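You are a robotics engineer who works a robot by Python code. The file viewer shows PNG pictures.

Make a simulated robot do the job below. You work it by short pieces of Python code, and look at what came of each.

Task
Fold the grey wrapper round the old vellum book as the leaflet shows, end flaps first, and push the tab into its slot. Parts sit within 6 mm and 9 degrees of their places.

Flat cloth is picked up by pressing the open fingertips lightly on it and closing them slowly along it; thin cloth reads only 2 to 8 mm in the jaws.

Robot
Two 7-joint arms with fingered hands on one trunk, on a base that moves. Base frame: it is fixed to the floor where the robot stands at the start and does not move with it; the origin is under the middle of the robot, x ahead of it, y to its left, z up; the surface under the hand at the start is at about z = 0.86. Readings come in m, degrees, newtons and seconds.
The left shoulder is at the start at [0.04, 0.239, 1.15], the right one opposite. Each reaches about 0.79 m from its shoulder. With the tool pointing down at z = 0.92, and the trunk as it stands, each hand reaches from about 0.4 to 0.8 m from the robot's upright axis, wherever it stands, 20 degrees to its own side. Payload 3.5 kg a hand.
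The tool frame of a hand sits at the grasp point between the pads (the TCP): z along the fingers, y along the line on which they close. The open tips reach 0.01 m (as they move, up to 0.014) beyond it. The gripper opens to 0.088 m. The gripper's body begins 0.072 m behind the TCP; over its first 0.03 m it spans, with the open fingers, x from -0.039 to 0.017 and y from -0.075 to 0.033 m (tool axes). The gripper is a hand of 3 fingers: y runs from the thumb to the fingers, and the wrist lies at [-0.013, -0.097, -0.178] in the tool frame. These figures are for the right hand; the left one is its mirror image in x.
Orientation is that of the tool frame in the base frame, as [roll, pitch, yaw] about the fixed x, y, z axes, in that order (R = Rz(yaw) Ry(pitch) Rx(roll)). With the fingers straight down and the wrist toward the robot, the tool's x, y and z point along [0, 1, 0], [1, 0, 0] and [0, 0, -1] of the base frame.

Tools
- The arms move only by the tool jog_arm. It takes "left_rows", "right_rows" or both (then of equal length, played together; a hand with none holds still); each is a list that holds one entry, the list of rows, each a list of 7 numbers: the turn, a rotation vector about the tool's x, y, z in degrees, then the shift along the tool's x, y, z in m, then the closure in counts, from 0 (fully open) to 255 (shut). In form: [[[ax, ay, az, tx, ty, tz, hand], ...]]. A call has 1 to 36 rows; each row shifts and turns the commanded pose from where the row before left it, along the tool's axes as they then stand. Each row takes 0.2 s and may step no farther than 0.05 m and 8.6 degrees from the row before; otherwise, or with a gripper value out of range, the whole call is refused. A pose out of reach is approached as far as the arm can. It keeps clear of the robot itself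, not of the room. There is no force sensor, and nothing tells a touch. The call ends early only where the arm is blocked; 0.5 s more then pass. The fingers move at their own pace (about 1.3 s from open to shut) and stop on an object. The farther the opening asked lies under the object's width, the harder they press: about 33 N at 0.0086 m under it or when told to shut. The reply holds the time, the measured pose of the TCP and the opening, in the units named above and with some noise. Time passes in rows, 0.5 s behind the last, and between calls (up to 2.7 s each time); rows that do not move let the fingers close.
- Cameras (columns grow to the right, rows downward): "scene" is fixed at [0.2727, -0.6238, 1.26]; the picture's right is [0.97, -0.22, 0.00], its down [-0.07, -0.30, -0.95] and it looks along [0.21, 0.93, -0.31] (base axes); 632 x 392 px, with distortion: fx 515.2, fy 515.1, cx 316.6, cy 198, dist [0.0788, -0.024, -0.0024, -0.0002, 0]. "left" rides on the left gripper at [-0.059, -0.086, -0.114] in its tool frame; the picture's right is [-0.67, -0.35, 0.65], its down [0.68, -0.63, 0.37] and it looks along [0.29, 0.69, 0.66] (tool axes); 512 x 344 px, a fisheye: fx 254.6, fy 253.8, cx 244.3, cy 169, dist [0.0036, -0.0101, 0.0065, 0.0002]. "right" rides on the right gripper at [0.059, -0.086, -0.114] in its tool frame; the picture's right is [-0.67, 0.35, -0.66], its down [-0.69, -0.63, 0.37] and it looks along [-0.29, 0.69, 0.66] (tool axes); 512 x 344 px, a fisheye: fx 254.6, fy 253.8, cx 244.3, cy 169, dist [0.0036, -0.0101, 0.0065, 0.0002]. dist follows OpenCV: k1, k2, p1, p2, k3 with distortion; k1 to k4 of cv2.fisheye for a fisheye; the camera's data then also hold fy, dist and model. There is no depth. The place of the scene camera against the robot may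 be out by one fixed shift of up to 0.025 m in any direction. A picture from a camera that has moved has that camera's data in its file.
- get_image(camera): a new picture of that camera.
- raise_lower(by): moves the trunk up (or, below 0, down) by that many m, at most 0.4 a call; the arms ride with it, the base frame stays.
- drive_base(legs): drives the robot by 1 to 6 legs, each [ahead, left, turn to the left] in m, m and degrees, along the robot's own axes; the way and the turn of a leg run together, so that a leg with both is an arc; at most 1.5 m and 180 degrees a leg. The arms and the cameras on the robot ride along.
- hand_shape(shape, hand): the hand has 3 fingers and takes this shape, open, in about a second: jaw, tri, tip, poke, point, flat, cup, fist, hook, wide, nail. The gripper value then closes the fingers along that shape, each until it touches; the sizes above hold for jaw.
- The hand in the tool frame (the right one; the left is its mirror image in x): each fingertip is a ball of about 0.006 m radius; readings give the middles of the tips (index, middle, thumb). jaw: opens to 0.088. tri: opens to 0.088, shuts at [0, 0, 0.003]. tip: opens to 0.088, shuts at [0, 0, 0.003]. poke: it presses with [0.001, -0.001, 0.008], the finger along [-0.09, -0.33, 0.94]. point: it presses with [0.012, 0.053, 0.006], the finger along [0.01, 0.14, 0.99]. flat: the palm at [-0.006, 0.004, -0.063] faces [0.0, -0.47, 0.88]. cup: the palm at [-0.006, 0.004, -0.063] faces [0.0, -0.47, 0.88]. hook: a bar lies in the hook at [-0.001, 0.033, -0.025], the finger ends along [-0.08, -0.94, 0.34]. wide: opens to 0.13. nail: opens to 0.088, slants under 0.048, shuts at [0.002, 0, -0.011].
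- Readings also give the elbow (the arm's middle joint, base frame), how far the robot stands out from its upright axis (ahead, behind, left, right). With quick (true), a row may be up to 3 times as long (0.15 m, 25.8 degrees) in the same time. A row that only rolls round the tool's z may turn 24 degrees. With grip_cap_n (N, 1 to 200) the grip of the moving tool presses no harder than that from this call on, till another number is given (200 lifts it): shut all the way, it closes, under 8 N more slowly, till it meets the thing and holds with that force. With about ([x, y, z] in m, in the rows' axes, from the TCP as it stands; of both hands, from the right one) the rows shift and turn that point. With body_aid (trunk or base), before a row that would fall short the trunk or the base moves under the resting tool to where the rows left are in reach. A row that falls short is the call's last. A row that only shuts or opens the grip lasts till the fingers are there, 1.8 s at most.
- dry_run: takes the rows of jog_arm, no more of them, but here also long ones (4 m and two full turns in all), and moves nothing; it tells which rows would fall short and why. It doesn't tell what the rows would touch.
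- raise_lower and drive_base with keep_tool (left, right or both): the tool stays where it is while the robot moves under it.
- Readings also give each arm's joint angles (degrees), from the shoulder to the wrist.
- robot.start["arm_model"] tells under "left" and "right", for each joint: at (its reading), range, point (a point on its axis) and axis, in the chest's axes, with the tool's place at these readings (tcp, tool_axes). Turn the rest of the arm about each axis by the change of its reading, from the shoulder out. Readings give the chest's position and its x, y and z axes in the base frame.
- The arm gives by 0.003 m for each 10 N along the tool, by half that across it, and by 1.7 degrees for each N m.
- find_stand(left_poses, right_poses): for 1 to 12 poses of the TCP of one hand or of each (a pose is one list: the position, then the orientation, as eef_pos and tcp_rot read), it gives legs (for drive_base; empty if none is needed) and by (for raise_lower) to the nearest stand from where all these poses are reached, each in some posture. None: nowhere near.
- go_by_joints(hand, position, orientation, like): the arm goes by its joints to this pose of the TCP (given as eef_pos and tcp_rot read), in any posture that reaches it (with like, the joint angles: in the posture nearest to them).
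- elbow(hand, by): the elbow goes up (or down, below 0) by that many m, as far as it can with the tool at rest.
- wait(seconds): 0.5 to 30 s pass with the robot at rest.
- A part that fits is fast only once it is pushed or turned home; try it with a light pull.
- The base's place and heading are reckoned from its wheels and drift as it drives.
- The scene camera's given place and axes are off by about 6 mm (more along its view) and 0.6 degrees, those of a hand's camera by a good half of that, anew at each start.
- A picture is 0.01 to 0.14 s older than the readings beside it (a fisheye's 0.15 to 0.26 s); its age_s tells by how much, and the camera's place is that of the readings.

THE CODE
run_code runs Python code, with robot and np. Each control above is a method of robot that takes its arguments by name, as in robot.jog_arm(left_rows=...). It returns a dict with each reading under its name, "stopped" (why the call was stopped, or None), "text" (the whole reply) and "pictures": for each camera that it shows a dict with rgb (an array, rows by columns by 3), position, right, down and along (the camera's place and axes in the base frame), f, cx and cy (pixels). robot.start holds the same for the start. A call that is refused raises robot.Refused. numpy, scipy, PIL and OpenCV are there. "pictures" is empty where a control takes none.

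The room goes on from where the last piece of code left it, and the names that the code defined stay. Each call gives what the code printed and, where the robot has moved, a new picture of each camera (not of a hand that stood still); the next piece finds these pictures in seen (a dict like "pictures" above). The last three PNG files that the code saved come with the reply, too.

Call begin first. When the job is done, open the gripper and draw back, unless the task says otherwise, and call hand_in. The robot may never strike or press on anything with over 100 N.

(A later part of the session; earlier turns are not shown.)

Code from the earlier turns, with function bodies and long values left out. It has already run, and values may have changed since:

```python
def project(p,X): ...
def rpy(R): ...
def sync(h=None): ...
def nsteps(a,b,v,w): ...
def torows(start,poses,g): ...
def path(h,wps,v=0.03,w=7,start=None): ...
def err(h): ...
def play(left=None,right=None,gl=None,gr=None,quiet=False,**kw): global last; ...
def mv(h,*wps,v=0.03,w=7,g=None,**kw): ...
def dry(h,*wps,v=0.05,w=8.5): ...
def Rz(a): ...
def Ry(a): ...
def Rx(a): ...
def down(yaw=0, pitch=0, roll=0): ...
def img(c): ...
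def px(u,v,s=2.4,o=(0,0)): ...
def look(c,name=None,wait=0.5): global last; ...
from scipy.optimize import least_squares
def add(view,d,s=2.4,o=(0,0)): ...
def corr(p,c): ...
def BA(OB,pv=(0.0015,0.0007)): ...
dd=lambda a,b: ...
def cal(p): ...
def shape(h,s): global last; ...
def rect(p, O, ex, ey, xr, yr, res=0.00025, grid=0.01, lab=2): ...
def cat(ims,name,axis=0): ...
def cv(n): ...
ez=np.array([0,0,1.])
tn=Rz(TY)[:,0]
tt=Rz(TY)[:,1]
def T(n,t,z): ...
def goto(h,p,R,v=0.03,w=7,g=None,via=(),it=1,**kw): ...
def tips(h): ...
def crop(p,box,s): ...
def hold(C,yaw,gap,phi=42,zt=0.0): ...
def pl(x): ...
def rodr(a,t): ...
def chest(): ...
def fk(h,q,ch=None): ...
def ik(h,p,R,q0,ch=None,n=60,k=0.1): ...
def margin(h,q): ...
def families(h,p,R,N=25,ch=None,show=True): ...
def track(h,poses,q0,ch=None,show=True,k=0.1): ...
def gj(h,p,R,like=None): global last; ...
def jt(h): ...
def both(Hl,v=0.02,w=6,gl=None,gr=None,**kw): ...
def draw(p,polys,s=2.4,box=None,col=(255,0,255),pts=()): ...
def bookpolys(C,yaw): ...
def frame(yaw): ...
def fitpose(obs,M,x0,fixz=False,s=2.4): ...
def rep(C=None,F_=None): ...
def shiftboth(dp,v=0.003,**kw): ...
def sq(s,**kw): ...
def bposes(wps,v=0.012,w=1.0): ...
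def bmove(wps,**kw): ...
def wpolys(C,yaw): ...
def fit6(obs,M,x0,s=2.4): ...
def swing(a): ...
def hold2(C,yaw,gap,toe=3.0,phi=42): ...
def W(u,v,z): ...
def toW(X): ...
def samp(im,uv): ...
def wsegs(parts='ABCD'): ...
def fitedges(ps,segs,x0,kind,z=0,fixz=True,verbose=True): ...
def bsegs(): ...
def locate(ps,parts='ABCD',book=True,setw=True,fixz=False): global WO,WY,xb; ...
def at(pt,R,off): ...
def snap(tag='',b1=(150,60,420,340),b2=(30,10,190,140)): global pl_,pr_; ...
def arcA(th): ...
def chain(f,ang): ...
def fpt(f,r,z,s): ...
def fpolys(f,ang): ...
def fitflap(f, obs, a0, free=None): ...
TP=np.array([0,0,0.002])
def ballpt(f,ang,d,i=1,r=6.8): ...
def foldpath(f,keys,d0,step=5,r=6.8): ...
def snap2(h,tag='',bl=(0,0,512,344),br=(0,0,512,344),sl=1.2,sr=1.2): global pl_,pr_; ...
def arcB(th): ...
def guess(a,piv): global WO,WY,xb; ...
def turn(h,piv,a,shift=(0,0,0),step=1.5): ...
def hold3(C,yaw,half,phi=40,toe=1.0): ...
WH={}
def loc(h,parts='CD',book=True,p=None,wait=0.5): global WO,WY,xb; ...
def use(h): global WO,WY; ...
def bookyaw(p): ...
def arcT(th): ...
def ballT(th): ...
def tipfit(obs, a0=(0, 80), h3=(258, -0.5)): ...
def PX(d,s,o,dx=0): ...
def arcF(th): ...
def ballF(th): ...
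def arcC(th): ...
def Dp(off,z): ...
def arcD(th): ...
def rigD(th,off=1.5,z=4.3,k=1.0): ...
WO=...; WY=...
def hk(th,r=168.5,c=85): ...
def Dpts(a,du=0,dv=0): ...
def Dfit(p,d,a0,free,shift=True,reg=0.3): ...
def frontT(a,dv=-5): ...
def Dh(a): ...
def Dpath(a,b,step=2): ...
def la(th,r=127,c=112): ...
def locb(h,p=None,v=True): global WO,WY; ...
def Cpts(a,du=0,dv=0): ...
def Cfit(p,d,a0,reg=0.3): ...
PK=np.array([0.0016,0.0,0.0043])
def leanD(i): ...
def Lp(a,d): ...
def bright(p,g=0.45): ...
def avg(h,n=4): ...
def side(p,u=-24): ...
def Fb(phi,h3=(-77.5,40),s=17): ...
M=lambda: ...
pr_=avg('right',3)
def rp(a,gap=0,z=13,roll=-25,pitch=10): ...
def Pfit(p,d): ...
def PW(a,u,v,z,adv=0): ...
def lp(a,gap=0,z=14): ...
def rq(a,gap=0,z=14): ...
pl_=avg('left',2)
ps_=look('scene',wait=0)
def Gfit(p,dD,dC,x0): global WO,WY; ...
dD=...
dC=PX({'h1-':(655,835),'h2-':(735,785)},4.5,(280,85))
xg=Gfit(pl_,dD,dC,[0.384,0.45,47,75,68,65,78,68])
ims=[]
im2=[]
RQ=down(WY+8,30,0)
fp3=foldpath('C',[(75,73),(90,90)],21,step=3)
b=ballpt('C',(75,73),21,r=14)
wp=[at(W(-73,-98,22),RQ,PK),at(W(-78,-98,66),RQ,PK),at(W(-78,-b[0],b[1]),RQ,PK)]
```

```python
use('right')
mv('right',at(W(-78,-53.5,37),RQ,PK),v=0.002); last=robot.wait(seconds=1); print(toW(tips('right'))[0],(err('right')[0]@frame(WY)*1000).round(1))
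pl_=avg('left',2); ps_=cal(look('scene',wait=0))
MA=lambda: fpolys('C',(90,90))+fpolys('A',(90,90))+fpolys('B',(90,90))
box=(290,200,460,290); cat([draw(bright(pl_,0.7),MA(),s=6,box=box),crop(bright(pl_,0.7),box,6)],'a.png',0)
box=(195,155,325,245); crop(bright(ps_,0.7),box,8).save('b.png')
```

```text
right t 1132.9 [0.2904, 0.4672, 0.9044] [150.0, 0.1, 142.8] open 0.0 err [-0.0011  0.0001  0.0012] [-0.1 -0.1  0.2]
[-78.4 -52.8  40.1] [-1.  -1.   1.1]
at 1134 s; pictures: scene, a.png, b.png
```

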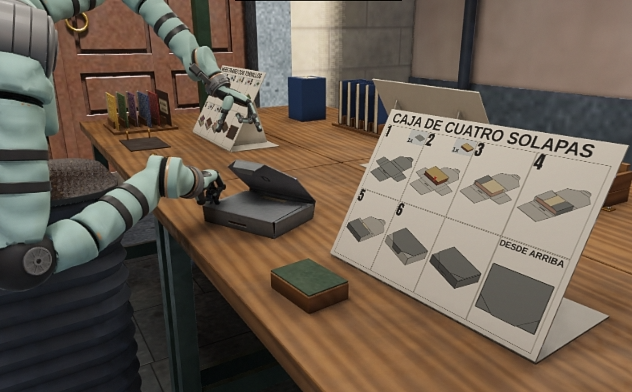

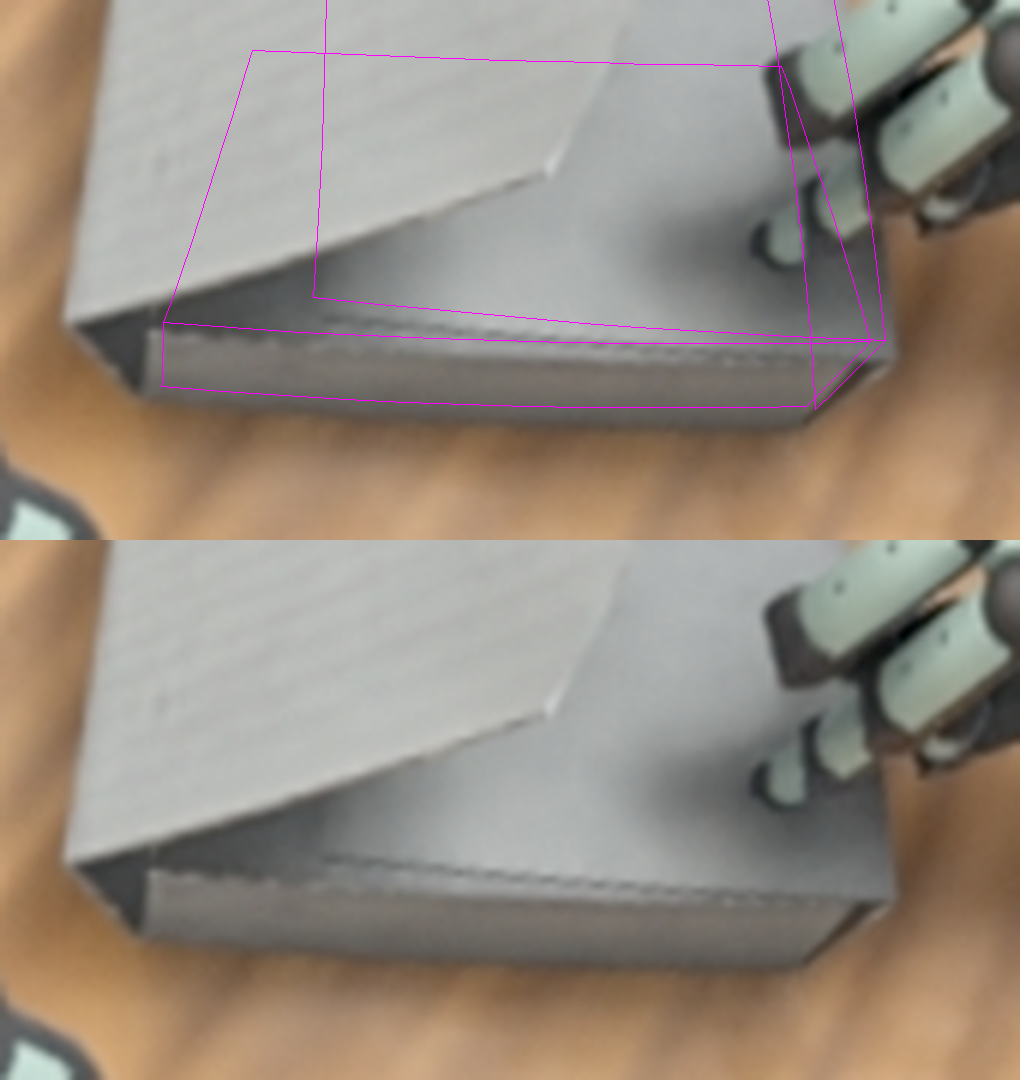

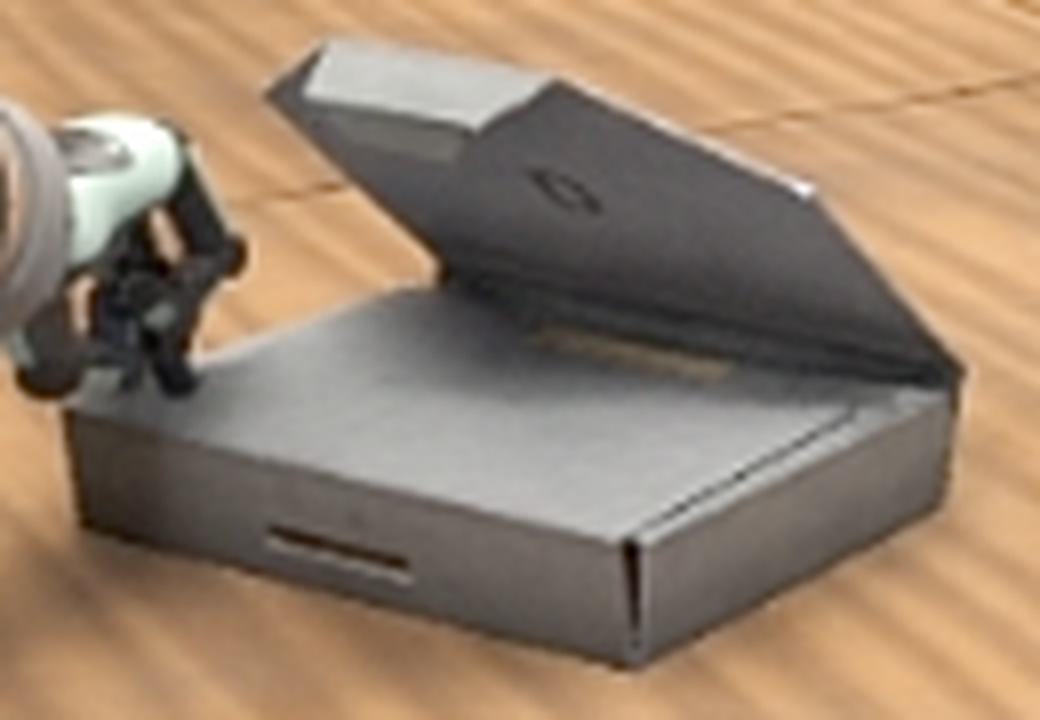

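```python
dD={**PX({'h1-':(140,398),'h2-':(65,322),'s-':(550,175)},6,(290,200)),**PX({'h2+':(708,153),'s+':(853,42),'h3+':(960,58),'h3-':(1010,212),'h4+':(1020,98),'h4-':(1057,215)},3,(280,85),dx=600)}
dC=PX({'h1-':(805,430),'h2-':(897,357)},6,(290,200))
xg=Gfit(pl_,dD,dC,[0.384,0.452,44.6,72,65,65,87,90]); WH['left']=(WO.copy(),WY); WH['right']=(WO.copy(),WY)
RT=down(WY-90,0,-42)
def Lq(a,d,r=6.8): q=ballpt('D',a,d,r=r); return at(W(0,q[0],q[1]),RT,TP)
a0=np.array(xg[3:5]); a1=np.array([91,81])
wp=[Lq(a0,106,60),Lq(a0,106,14)]; P_=[Lq(a0+(a1-a0)*s,106-3.5*s) for s in np.linspace(0,1,15)]
print(dry('left',*wp,*P_[::3]))
```

```text
[ 0.3831  0.4549 44.1922 70.0815 66.8025 65.0706 83.4356 90.    ] rms 0.67
every row is in reach
left fingertips at the last pose, as now bent (base frame): [[0.401, 0.403, 0.93], [0.389, 0.463, 0.957], [0.333, 0.474, 0.931]]
at 1134 s; pictures: scene
```

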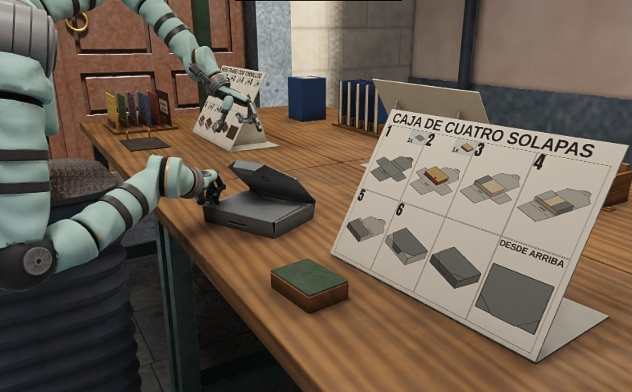

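```python
use('right'); ims=[];im2=[]
t0=toW(tips('right')[0]); print(t0)
RQ=down(WY+10,43,0)
mv('right',at(W(t0[0],t0[1]+2.5-1.5,37.5),RQ,PK),v=0.002,w=2); print(toW(tips('right'))[0],(err('right')[0]@frame(WY)*1000).round(1))
mv('left',*wp,v=0.02,w=6); snap2('left')
mv('left',*P_[:11],v=0.006); snap2('left'); ps_=look('scene',wait=0); print(toW(tips('right'))[0])
cat(ims,'a.png',1); cat(im2,'b.png',1); crop(bright(ps_,0.7),(195,155,325,245),8).save('c.png')
```

```text
[-74.9 -54.5  40.1]
right t 1135.8 [0.2912, 0.4662, 0.9043] [137.0, 0.4, 144.1] open 0.0 err [-0.0009 -0.0018  0.0012] [-0.2 -0.3 -0.1]
[-74.2 -54.3  42.5] [ 0.7 -1.9  1.2]
left t 1138.5 [0.3994, 0.4696, 0.9808] [-179.9, 41.8, 44.1] open 0.0878 err [ 0.0019  0.0007 -0.0025] [ 0.2 -0.1 -0.2]
 [[49.7, 20.5, 116.9], [-48.4, 21.4, 117.6]] [ 0.8  1.9 -2.5]
left t 1141.4 [0.371, 0.4425, 0.9388] [-179.9, 41.8, 44.1] open 0.0878 err [ 0.0012  0.0005 -0.0025] [ 0.2 -0.1 -0.2]
 [[49.4, -18.8, 74.9], [-48.7, -17.8, 75.6]] [ 0.5  1.2 -2.5]
[-74.2 -54.3  42.2]
at 1141 s; pictures: scene, right, left, a.png, b.png, c.png
```

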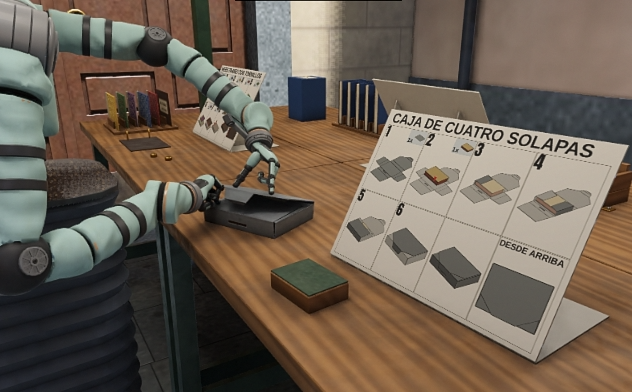

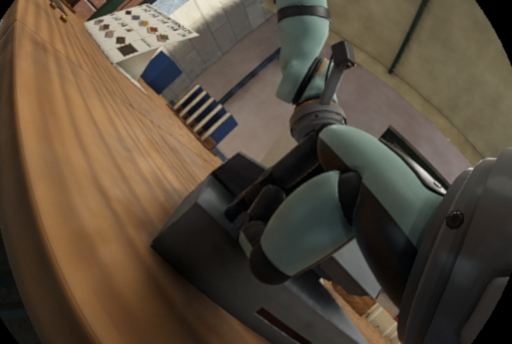

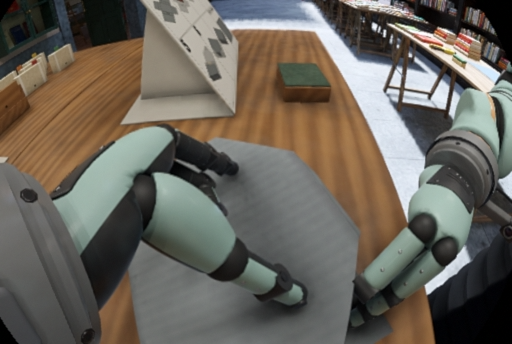

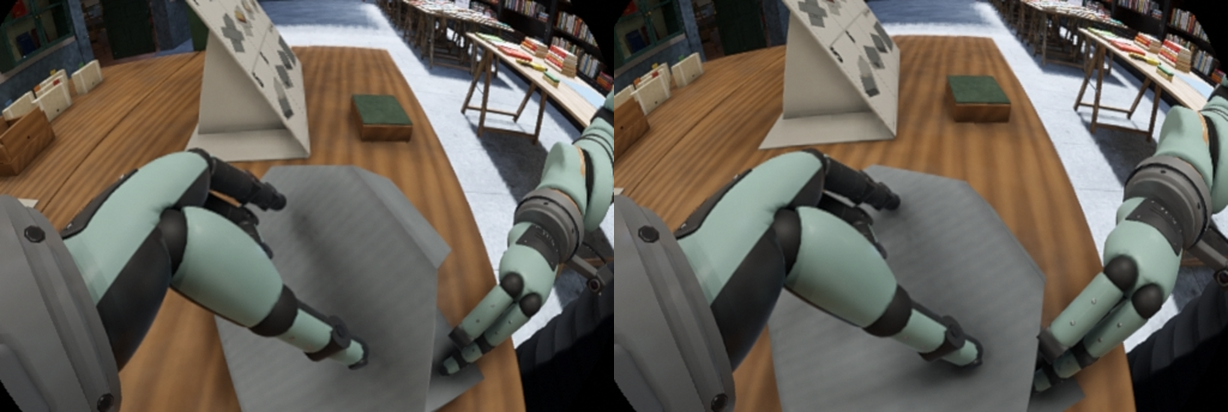

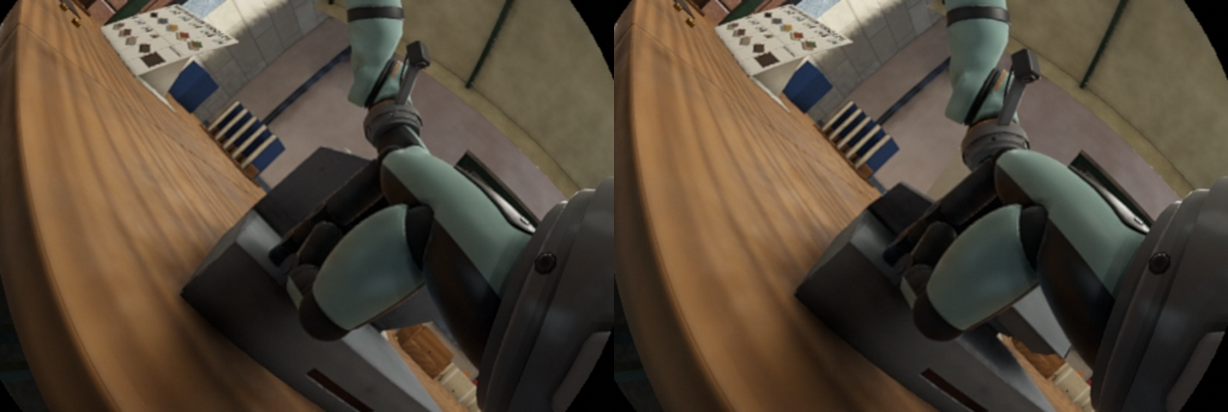

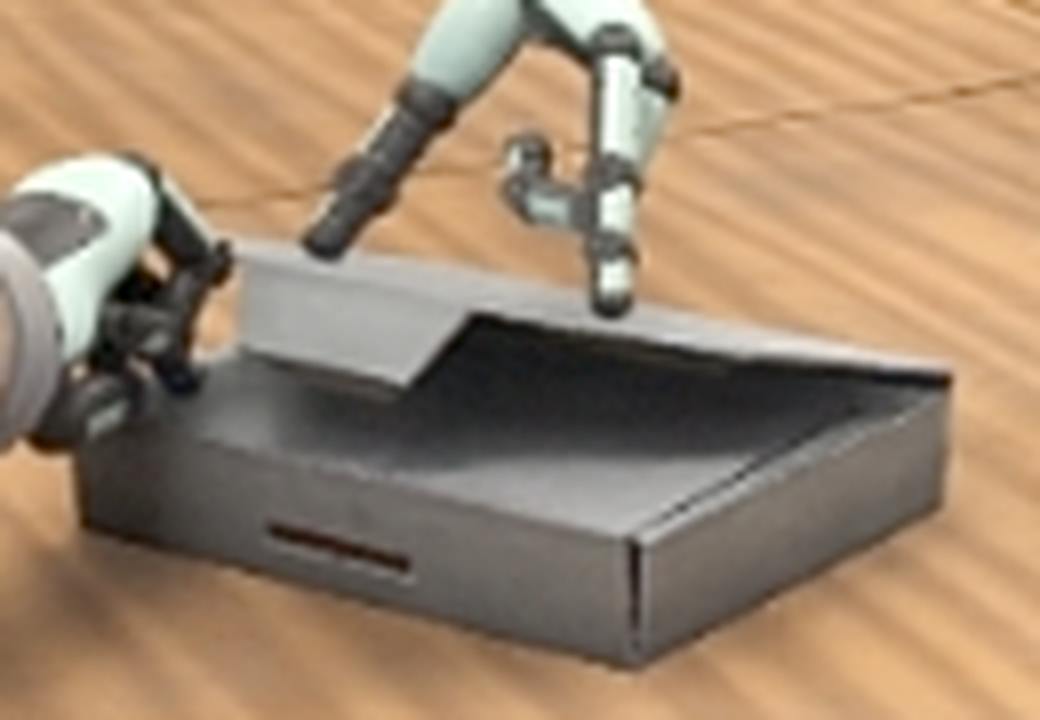

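```python
use('right'); ims=[];im2=[]
mv('right',at(W(-75,-58,48),RQ,PK),at(W(-75,-92,50),RQ,PK),at(W(-72,-94,22),RQ,PK),v=0.008)
goto('right',*at(W(-72,-86,22),RQ,PK),v=0.003); mv('right',at(W(-72,-81,22),RQ,PK),v=0.002); print(toW(tips('right'))[0])
s0=look('scene',wait=0)
mv('left',at(W(0,-27,69),RT,TP),at(W(0,-32,61),RT,TP),at(W(0,-33,55),RT,TP),v=0.003); snap2('left'); ps_=look('scene',wait=0)
cat([crop(bright(s0,0.7),(195,165,325,245),7),crop(bright(ps_,0.7),(195,165,325,245),7)],'c.png',1)
crop(bright(pr_,0.5),(140,120,420,344),4).save('a.png')
```

```text
right t 1144.7 [0.2658, 0.4379, 0.8873] [137.1, 0.3, 144.8] open 0.0 err [ 0.0007  0.0002 -0.0003] [-0.3 -0.2  0.6]
right t 1146.2 [0.2705, 0.4432, 0.8875] [136.9, -0.1, 143.9] open 0.0 err [-0.0003 -0.     -0.0001] [ 0.1  0.  -0.3]
right t 1147.2 [0.2729, 0.4478, 0.8894] [136.9, -0.2, 143.9] open 0.0 err [-0.0015  0.0011  0.0018] [ 0.2  0.1 -0.3]
[-73.4 -83.4  24.6]
left t 1149.9 [0.3618, 0.432, 0.919] [-179.4, 41.8, 44.2] open 0.0804 err [ 0.0014 -0.0008  0.    ] [ 0.5  0.2 -0.4]
 [[50.2, -33.8, 54.9], [-48.0, -31.8, 56.9]] [1.5 0.4 0. ]
at 1150 s; pictures: scene, right, left, c.png, a.png
```

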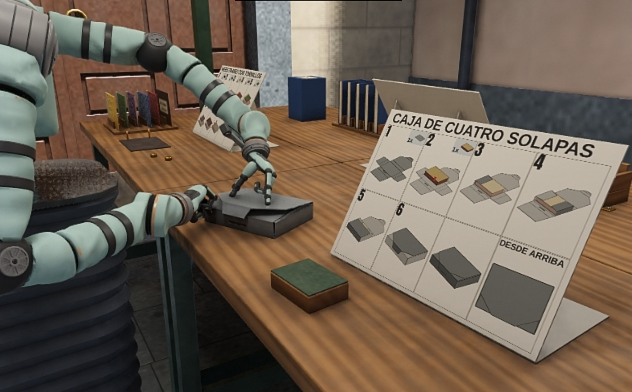

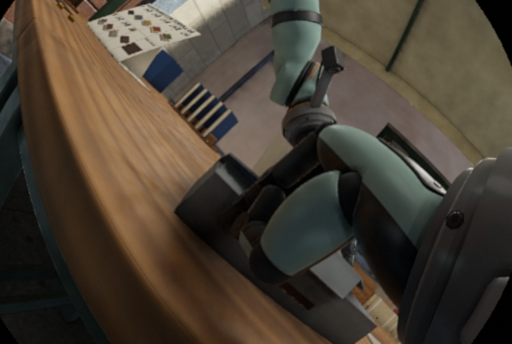

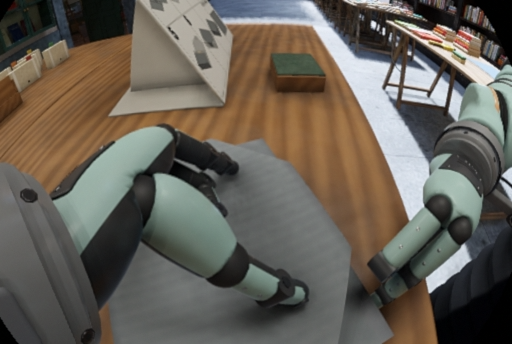

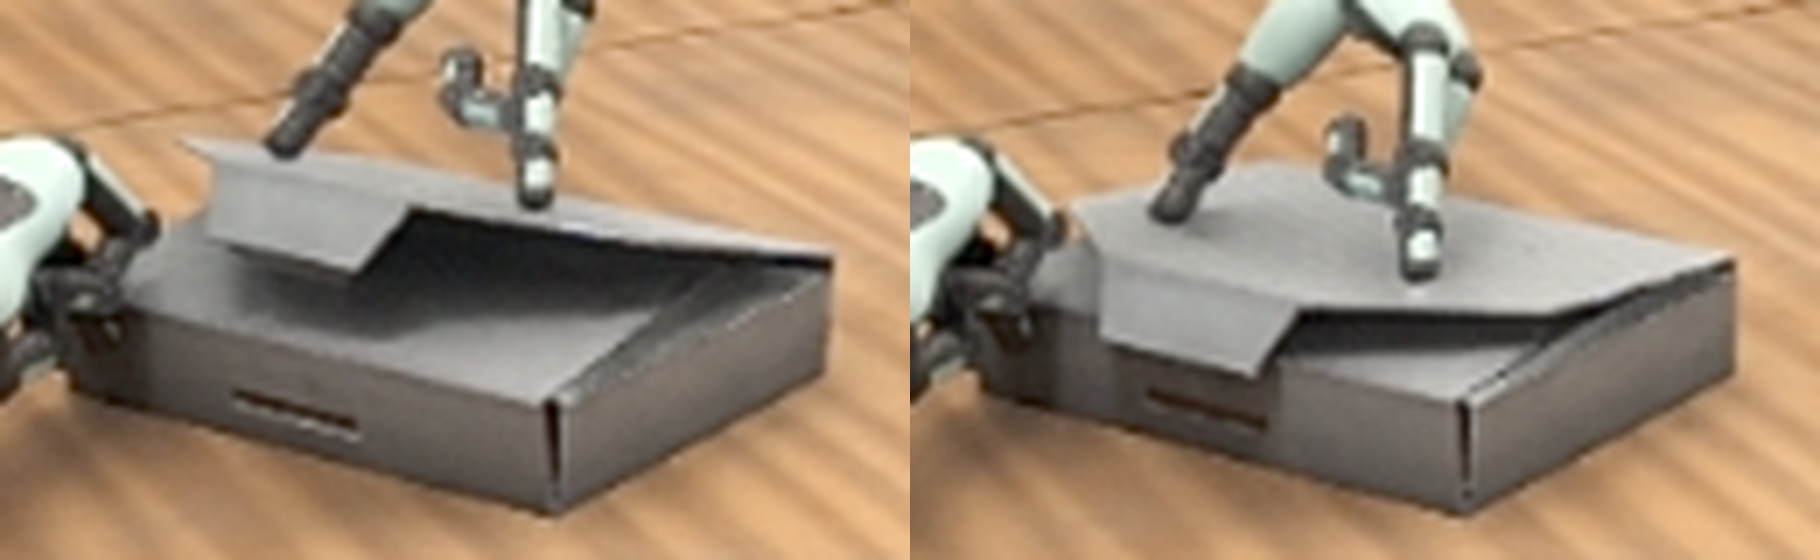

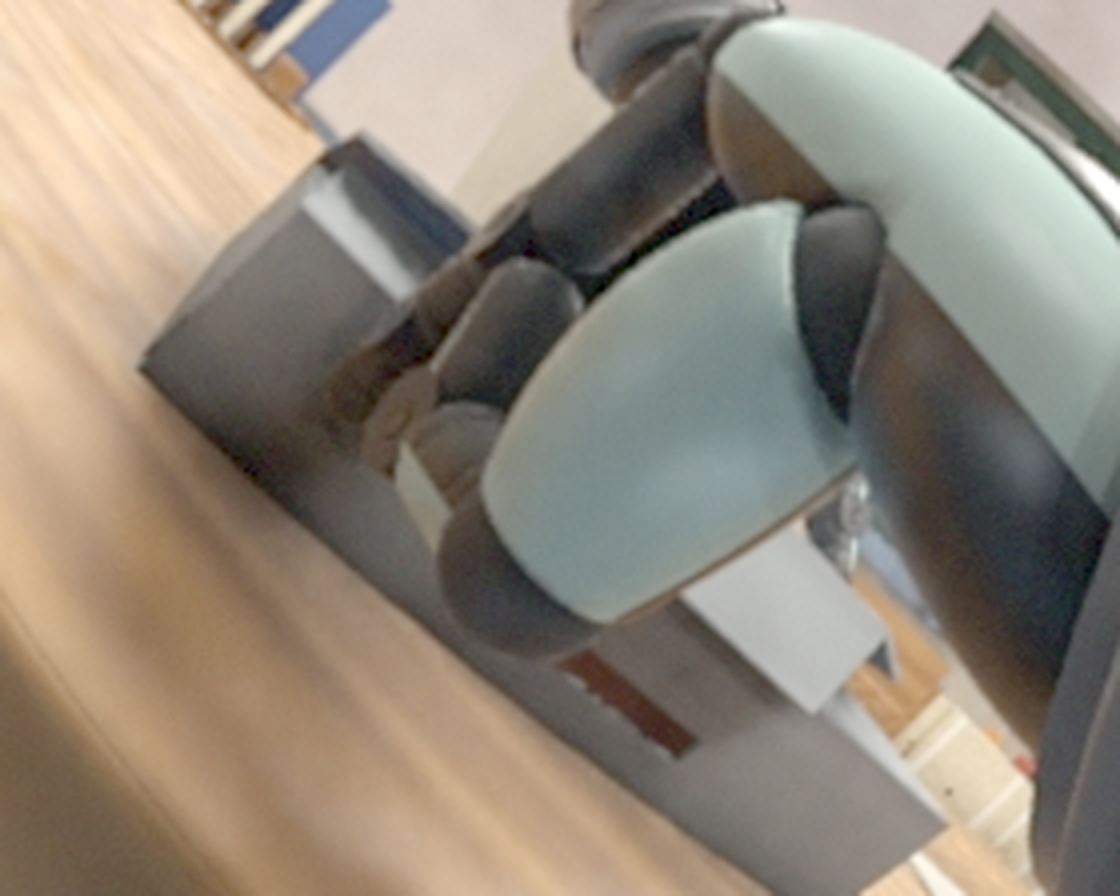

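```python
use('right'); ims=[];im2=[]
mv('left',at(W(0,-33,51),RT,TP),at(W(0,-32.5,47.5),RT,TP),v=0.002); print(toW(tips('left')).tolist())
RBw=down(95,35,0)
wpB=[at(W(-72,-100,24),RQ,PK),at(W(0,-125,45),down(65,38,0),PK),at(W(118,-100,45),RBw,PK),at(W(120,-45,30),RBw,PK)]
print(dry('right',*wpB,at(W(104,-45,27),RBw,PK)))
for p,R in wpB[2:]:
    for nm,o in (('wrist',[-.013,-.097,-.178]),('cam',[.059,-.086,-.114]),('bodyR',[-.039,.033,-.102]),('bodyRlow',[-.039,-.075,-.072]),('bodyLlow',[.017,-.075,-.072]),('thumbkn',[.02,-.045,-.045])):
        X=p+R@np.array(o); print(nm,toW(X),'n,t',(X@tn).round(3),(X@tt).round(3))
```

```text
left t 1153.4 [0.3635, 0.432, 0.9195] [180.0, 42.0, 44.2] open 0.0727 err [ 0.0028 -0.0012  0.008 ] [-0. -0.  0.]
[[46.2, -34.0, 56.9], [0.1, 1.7, 82.5], [-44.5, -33.1, 57.8]]
every row is in reach
right fingertips at the last pose, as now bent (base frame): [[0.423, 0.348, 0.892], [0.433, 0.321, 0.923], [0.421, 0.323, 0.919]]
wrist [ 269.8 -205.   138.7] n,t 0.44 -0.014
cam [ 188.9 -231.9   92.6] n,t 0.38 0.046
bodyR [170. -90. 151.] n,t 0.498 0.127
bodyRlow [ 225.2 -135.    64.5] n,t 0.483 0.058
bodyLlow [ 189.8 -178.4   64.5] n,t 0.428 0.07
thumbkn [ 156.9 -155.4   59.6] n,t 0.434 0.109
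wrist [ 271.8 -150.   123.7] n,t 0.49 0.009
cam [ 190.9 -176.9   77.6] n,t 0.43 0.069
bodyR [172. -35. 136.] n,t 0.548 0.15
bodyRlow [227.2 -80.   49.5] n,t 0.533 0.081
bodyLlow [ 191.8 -123.4   49.5] n,t 0.478 0.093
thumbkn [ 158.9 -100.4   44.6] n,t 0.484 0.132
at 1153 s; pictures: scene, left
```

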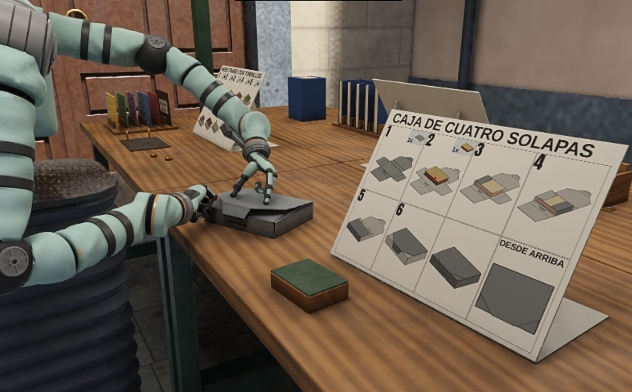

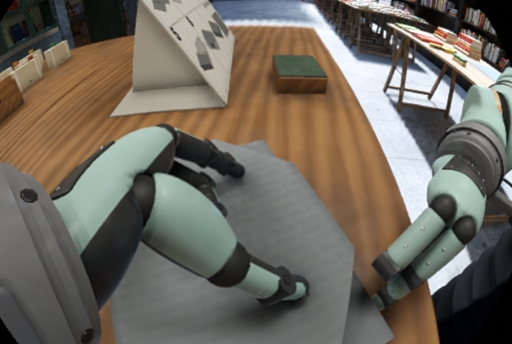

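```python
use('right')
s0=look('scene',wait=0); r0=cal(look('right',wait=0))
mv('left',at(W(0,-33,56),RT,TP),v=0.004); print(toW(tips('left')).tolist())
ss=[look('scene',wait=0) for i in range(4)]; ps_=dict(ss[0]); ps_['rgb']=np.mean([np.asarray(s['rgb'],float) for s in ss],0)
cat([crop(bright(s0,0.6),(205,180,325,245),8),crop(bright(ps_,0.6),(205,180,325,245),8)],'c.png',0)
crop(bright(r0,0.5),(270,220,400,344),8).save('a.png')
```

```text
left t 1156.7 [0.3628, 0.4323, 0.9177] [-179.8, 41.8, 44.2] open 0.0777 err [ 0.0024 -0.0005 -0.0023] [ 0.2 -0.  -0.1]
[[51.0, -30.9, 53.2], [-0.5, 1.3, 80.8], [-43.5, -31.5, 55.2]]
at 1157 s; pictures: scene, left, c.png, a.png
```

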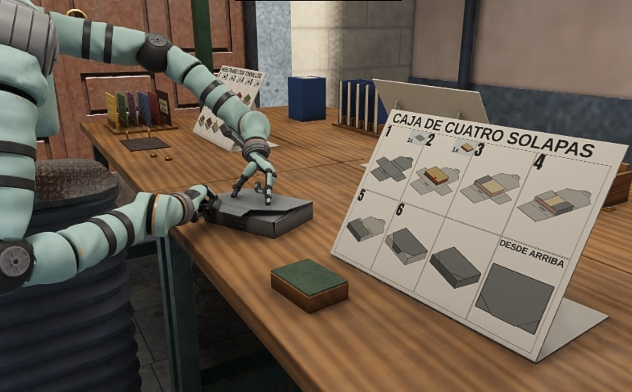

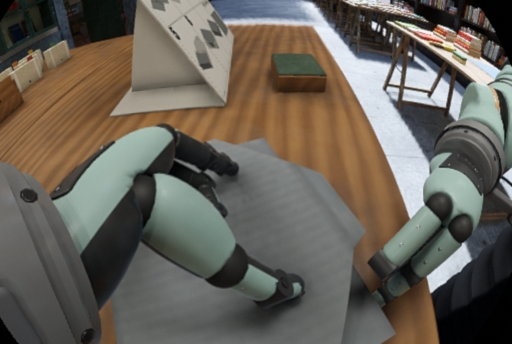

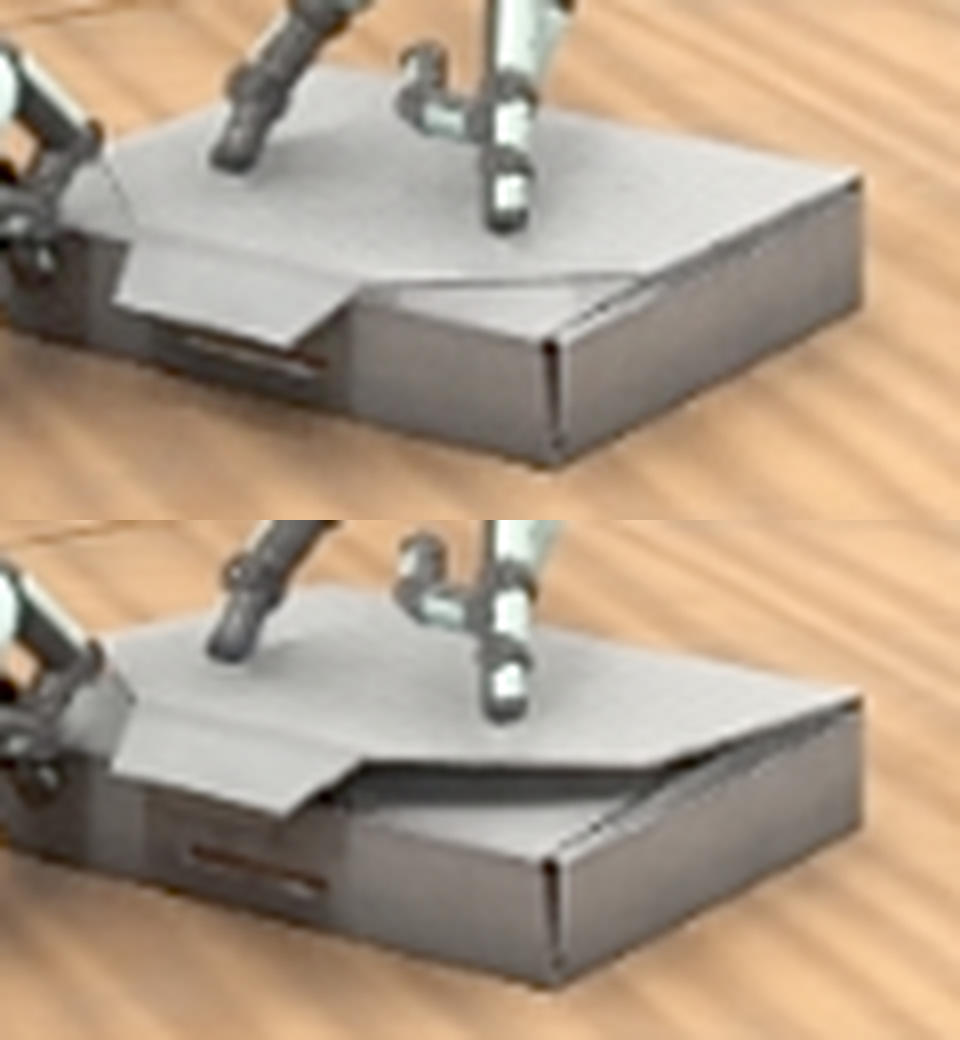

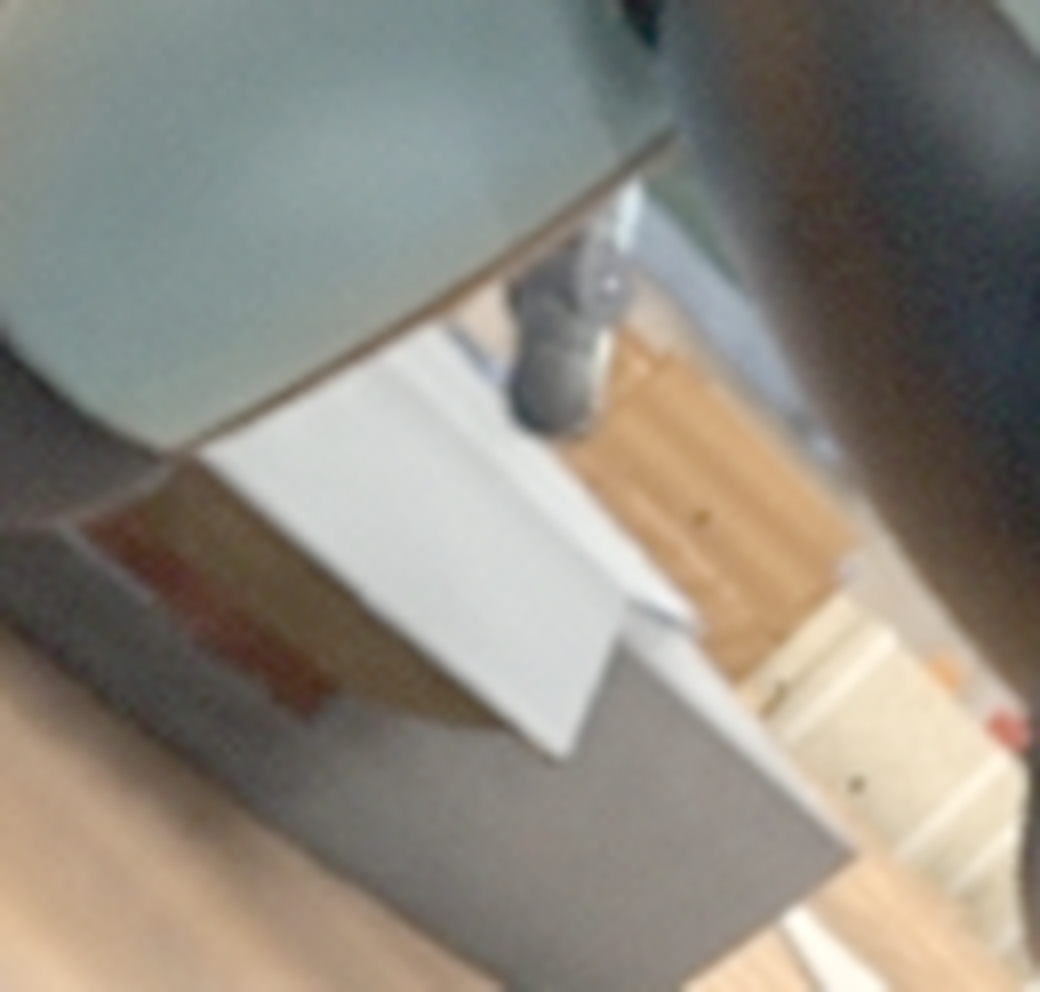

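```python
use('right')
for hd,pt in ((-5,40),(10,42),(20,45)):
    RV=down(hd,pt,5); p,R=at(W(10,-122,28),RV,PK)
    print(hd,dry('right',at(W(-72,-105,26),RQ,PK),at(W(-30,-128,30),down(40,43,0),PK),(p,R),at(W(0,-79,19),RV,PK)))
    X=p+R@np.array([-.013,-.097,-.178]); print(' wrist',X.round(3),np.linalg.norm(X[:2]-[-0.077,0.41]).round(3),'cam',toW(p+R@np.array([.059,-.086,-.114])))
print(last['text'][-900:])
```

```text
-5 every row is in reach
right fingertips at the last pose, as now bent (base frame): [[0.323, 0.399, 0.883], [0.294, 0.39, 0.912], [0.299, 0.402, 0.909]]
 wrist [0.11  0.358 0.966] 0.194 cam [-132.8 -173.8   68.2]
10 every row is in reach
right fingertips at the last pose, as now bent (base frame): [[0.323, 0.399, 0.883], [0.297, 0.383, 0.911], [0.298, 0.395, 0.908]]
 wrist [0.115 0.309 0.96 ] 0.217 cam [-115.5 -209.7   63.3]
20 every row is in reach
right fingertips at the last pose, as now bent (base frame): [[0.323, 0.398, 0.883], [0.298, 0.377, 0.909], [0.298, 0.39, 0.907]]
 wrist [0.124 0.277 0.949] 0.241 cam [ -99.5 -231.2   55.8]
79.8, 41.8, 44.2]
left_opening: 0.0777
left_shape: tip
left_fingertips: [[0.0009, 0.049, 0.0017], [0.0065, -0.0027, -0.0401], [-0.0009, -0.0456, 0.001]]
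left_joint angles: [88.9, 9.0, -119.5, 52.2, -0.7, 49.8, 112.4]
left_elbow: [0.1772, 0.6936, 1.2179]
right_eef_pos: [0.275, 0.4468, 0.8876]
right_tcp_rot: [136.8, -0.1, 143.9]
right_opening: 0.0
right_shape: poke
right_fingertips: [[0.002, -0.0009, 0.0021], [-0.0071, -0.0027, -0.0394], [0.0039, -0.0028, -0.034]]
right_joint angles: [-16.6, 25.5, -30.0, 119.7, 22.3, -11.4, -4.7]
right_elbow: [-0.011, 0.0607, 0.9829]
left joints allow a turn about the tool's z of: [20.0, -50.0]
trunk travel left (down, up): [-0.327, 0.128]
robot x, y, heading: [-0.0774, 0.4102, 20.2]
stands out: [0.555, 0.251, 0.306, 0.426]
chest position: [-0.0912, 0.4079, 1.2513]
chest axes: [[0.9386, 0.3418, -0.0472], [-0.3421, 0.9397, 0.0009], [0.0446, 0.0153, 0.9989]]
at 1159 s; pictures: scene
```

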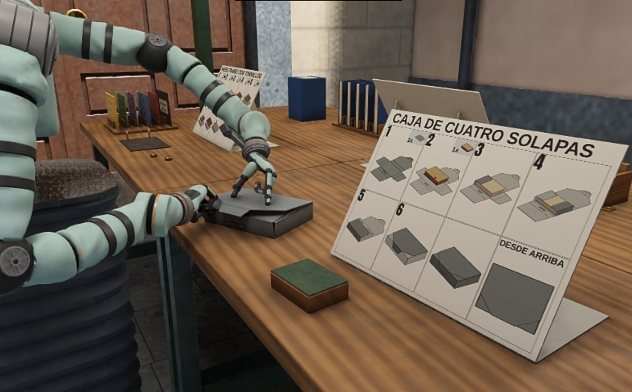

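```python
use('right'); RV=down(18,45,5)
mv('right',at(W(-72,-110,28),RQ,PK),at(W(-30,-132,32),down(40,43,0),PK),v=0.012,w=4); goto('right',*at(W(25,-128,28),RV,PK),v=0.012,w=4)
last=robot.wait(seconds=0.5); pa=avg('right',4); print('cam',toW(pa['position']),toW(tips('left')).tolist())
def front(p,v=-75): F_=frame(WY); return rect(bright(p,0.5),W(0,v,0),F_[:,0],ez,(-0.065,0.055),(-0.008,0.066),res=0.0001,grid=0.005)
front(pa).save('a.png')
uv=project(pa,W(0,-85,28))[0].astype(int); box=(uv[0]-75,uv[1]-75,uv[0]+65,uv[1]+65); print(box); crop(bright(pa,0.5),box,7).save('b.png')
```

```text
right t 1162.9 [0.264, 0.3811, 0.8967] [137.0, -0.3, 129.7] open 0.0 err [-0.0023 -0.0002 -0.0009] [ 0.2  0.2 -0.3]
right t 1165.1 [0.3042, 0.3451, 0.8917] [134.9, -4.8, 108.0] open 0.0 err [-0.0022  0.0001 -0.0017] [-0.2 -0.2 -0. ]
cam [ -89.  -233.6   55.4] [[50.0, -31.2, 54.5], [-1.6, 0.9, 82.1], [-44.5, -31.5, 57.1]]
(np.int64(100), np.int64(90), np.int64(240), np.int64(230))
at 1166 s; pictures: scene, right, a.png, b.png
```

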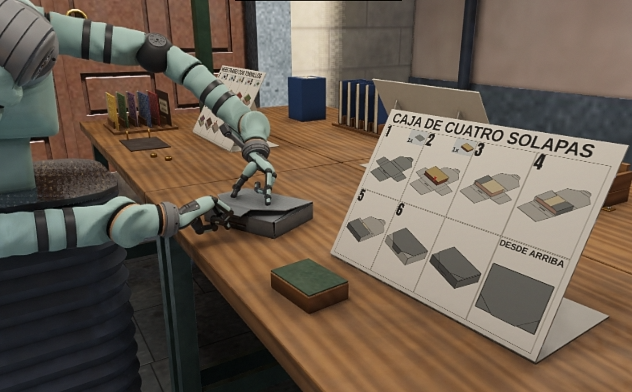

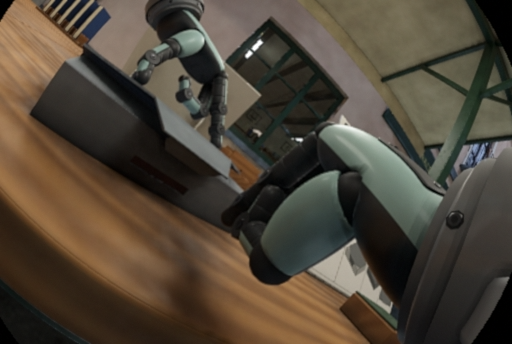

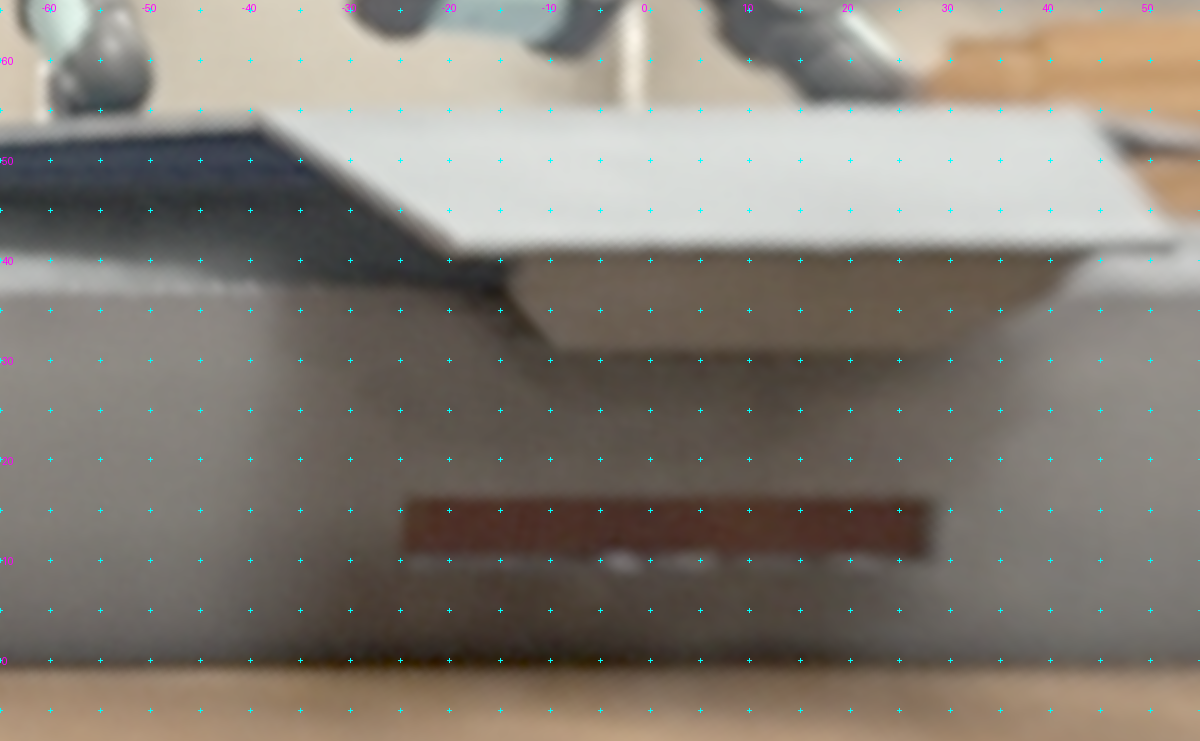

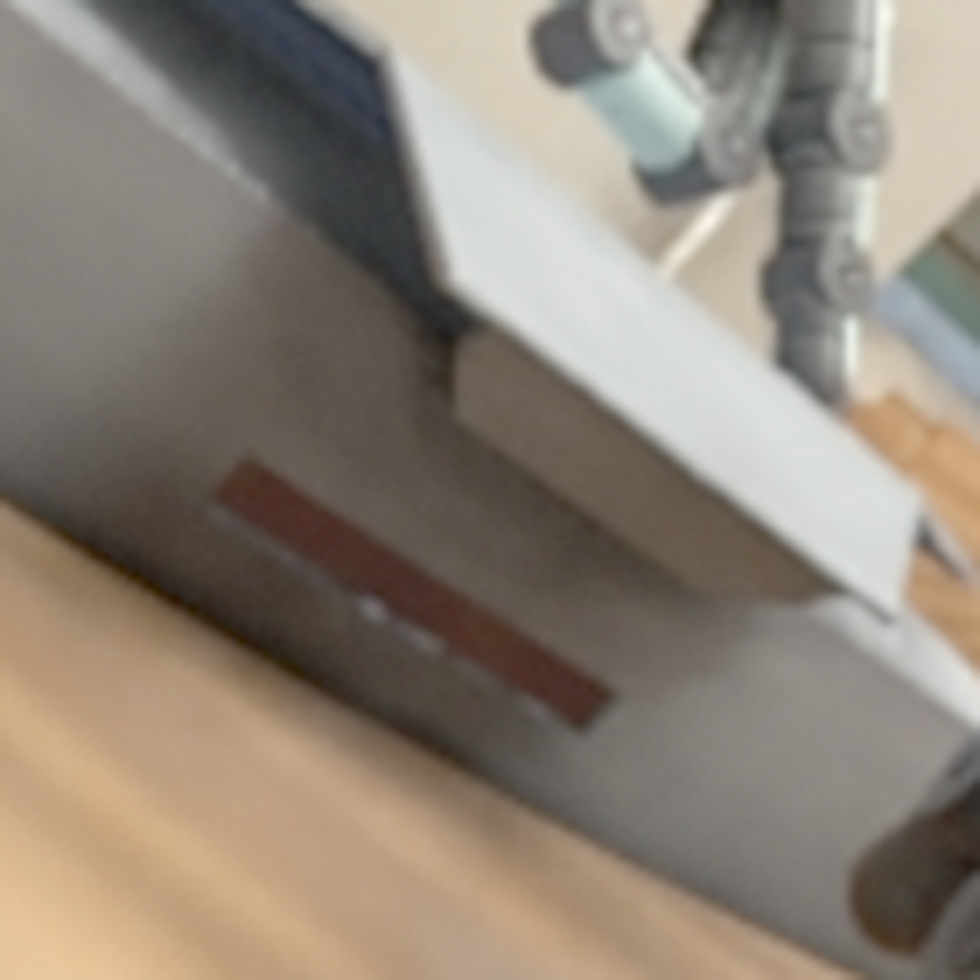

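```python
use('right'); WO=W(1.7,0,0); WH['right']=(WO.copy(),WY); WH['left']=(WO.copy(),WY)
mv('right',at(W(25,-140,60),RV,PK),v=0.015)
shape('right','point'); last=robot.wait(seconds=0.5); PR=np.array(last['right_fingertips'][0]); print(PR)
RS=down(WY,0,73)
wpS=[at(W(40,-125,90),down(WY-10,20,40),PR),at(W(60,-100,70),RS,PR),at(W(60,-83,50),RS,PR),at(W(14,-82,48),RS,PR),at(W(14,-96,48),RS,PR)]
print(dry('right',*wpS,at(W(118,-96,48),RS,PR),at(W(112,-50,30),down(WY+25,0,60),PR)))
for p,R in (wpS[2],wpS[4],at(W(112,-50,30),down(WY+25,0,60),PR)):
    for nm,o in (('wrist',[-.013,-.097,-.178]),('bodyF',[-.039,.033,-.102]),('bodyB',[-.039,-.075,-.102]),('knuckle',[0,.062,-.07])):
        X=p+R@np.array(o); print(nm,toW(X),'n,t',(X@tn).round(3),(X@tt).round(3))
```

```text
right t 1168.9 [0.298, 0.3356, 0.9242] [134.9, -4.9, 108.0] open 0.0 err [-0.001   0.0002 -0.0012] [-0.1 -0.1 -0. ]
right point 0.0 [[0.0121, 0.0559, -0.0021], [-0.0083, -0.006, -0.0455], [0.0158, 0.0291, -0.0245]]
[0.0109 0.054  0.0004]
every row is in reach
right fingertips at the last pose, as now bent (base frame): [[0.425, 0.337, 0.892], [0.452, 0.264, 0.899], [0.433, 0.306, 0.907]]
wrist [ 237.6 -234.    79.3] n,t 0.401 0.0
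bodyF [ 172.5 -104.    32.2] n,t 0.487 0.117
bodyB [ 172.5 -212.    32.2] n,t 0.391 0.068
knuckle [130.5 -75.   60.2] n,t 0.494 0.168
wrist [ 191.6 -247.    77.3] n,t 0.368 0.036
bodyF [ 126.5 -117.    30.2] n,t 0.455 0.152
bodyB [ 126.5 -225.    30.2] n,t 0.359 0.104
knuckle [ 84.5 -88.   58.2] n,t 0.462 0.203
wrist [ 326.7 -116.5   98.5] n,t 0.546 -0.026
bodyF [223.9 -21.   38. ] n,t 0.585 0.109
bodyB [ 269.5 -118.9   38. ] n,t 0.518 0.024
knuckle [168.8 -14.7  55.8] n,t 0.565 0.161
at 1171 s; pictures: scene, right, left
```

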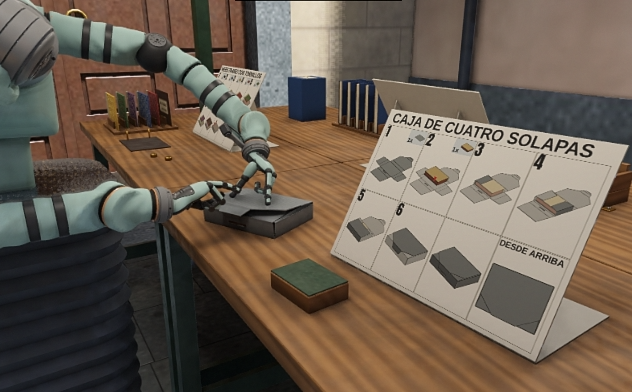

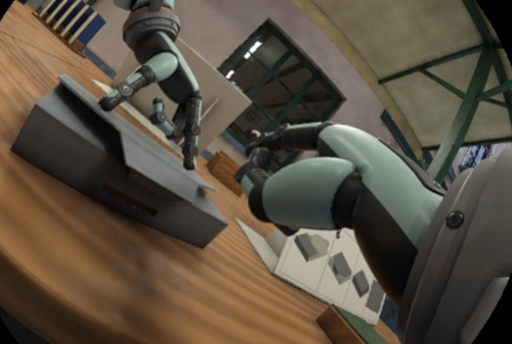

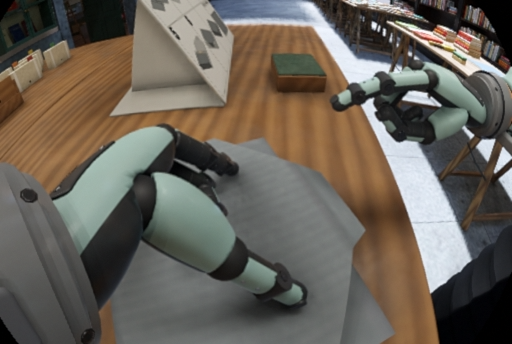

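```python
use('right'); RS=down(WY,0,66)
mv('left',at(W(-1.7,-30,65),RT,TP),v=0.003)
mv('right',at(W(40,-130,95),down(WY-10,20,40),PR),at(W(62,-105,85),RS,PR),v=0.015,w=5)
goto('right',*at(W(58,-86,56),RS,PR),v=0.008); last=robot.wait(seconds=0.5); pa=avg('right',3); print('cam',toW(pa['position']),toW(tips('left')).tolist(),last['right_elbow'])
uv=project(pa,W(0,-85,45))[0].astype(int); box=(uv[0]-70,uv[1]-70,uv[0]+90,uv[1]+70); print(box)
cat([draw(bright(pa,0.55),fpolys('D',(91,78.5,33,107)),s=5.5,box=box),crop(bright(pa,0.55),box,5.5)],'a.png',1)
```

```text
left t 1172.2 [0.3645, 0.4357, 0.9285] [-179.9, 41.8, 44.1] open 0.0877 err [ 0.002   0.0008 -0.0005] [ 0.2 -0.1 -0.2]
right t 1176.4 [0.3157, 0.2943, 0.9369] [179.2, -65.8, 135.1] open 0.0805 err [-0.0011 -0.0006 -0.0008] [ 0.1 -0.4  0.2]
right t 1178.5 [0.3259, 0.3111, 0.9107] [-179.8, -66.2, 134.0] open 0.0805 err [-0.0018  0.0001  0.002 ] [ 0.1  0.2 -0. ]
cam [ 142.6 -223.4  147.6] [[48.7, -27.2, 64.0], [-2.8, 5.0, 91.6], [-51.4, -27.3, 64.8]] [0.1386, -0.0154, 1.0614]
(np.int64(125), np.int64(98), np.int64(285), np.int64(238))
at 1179 s; pictures: scene, right, left, a.png
```

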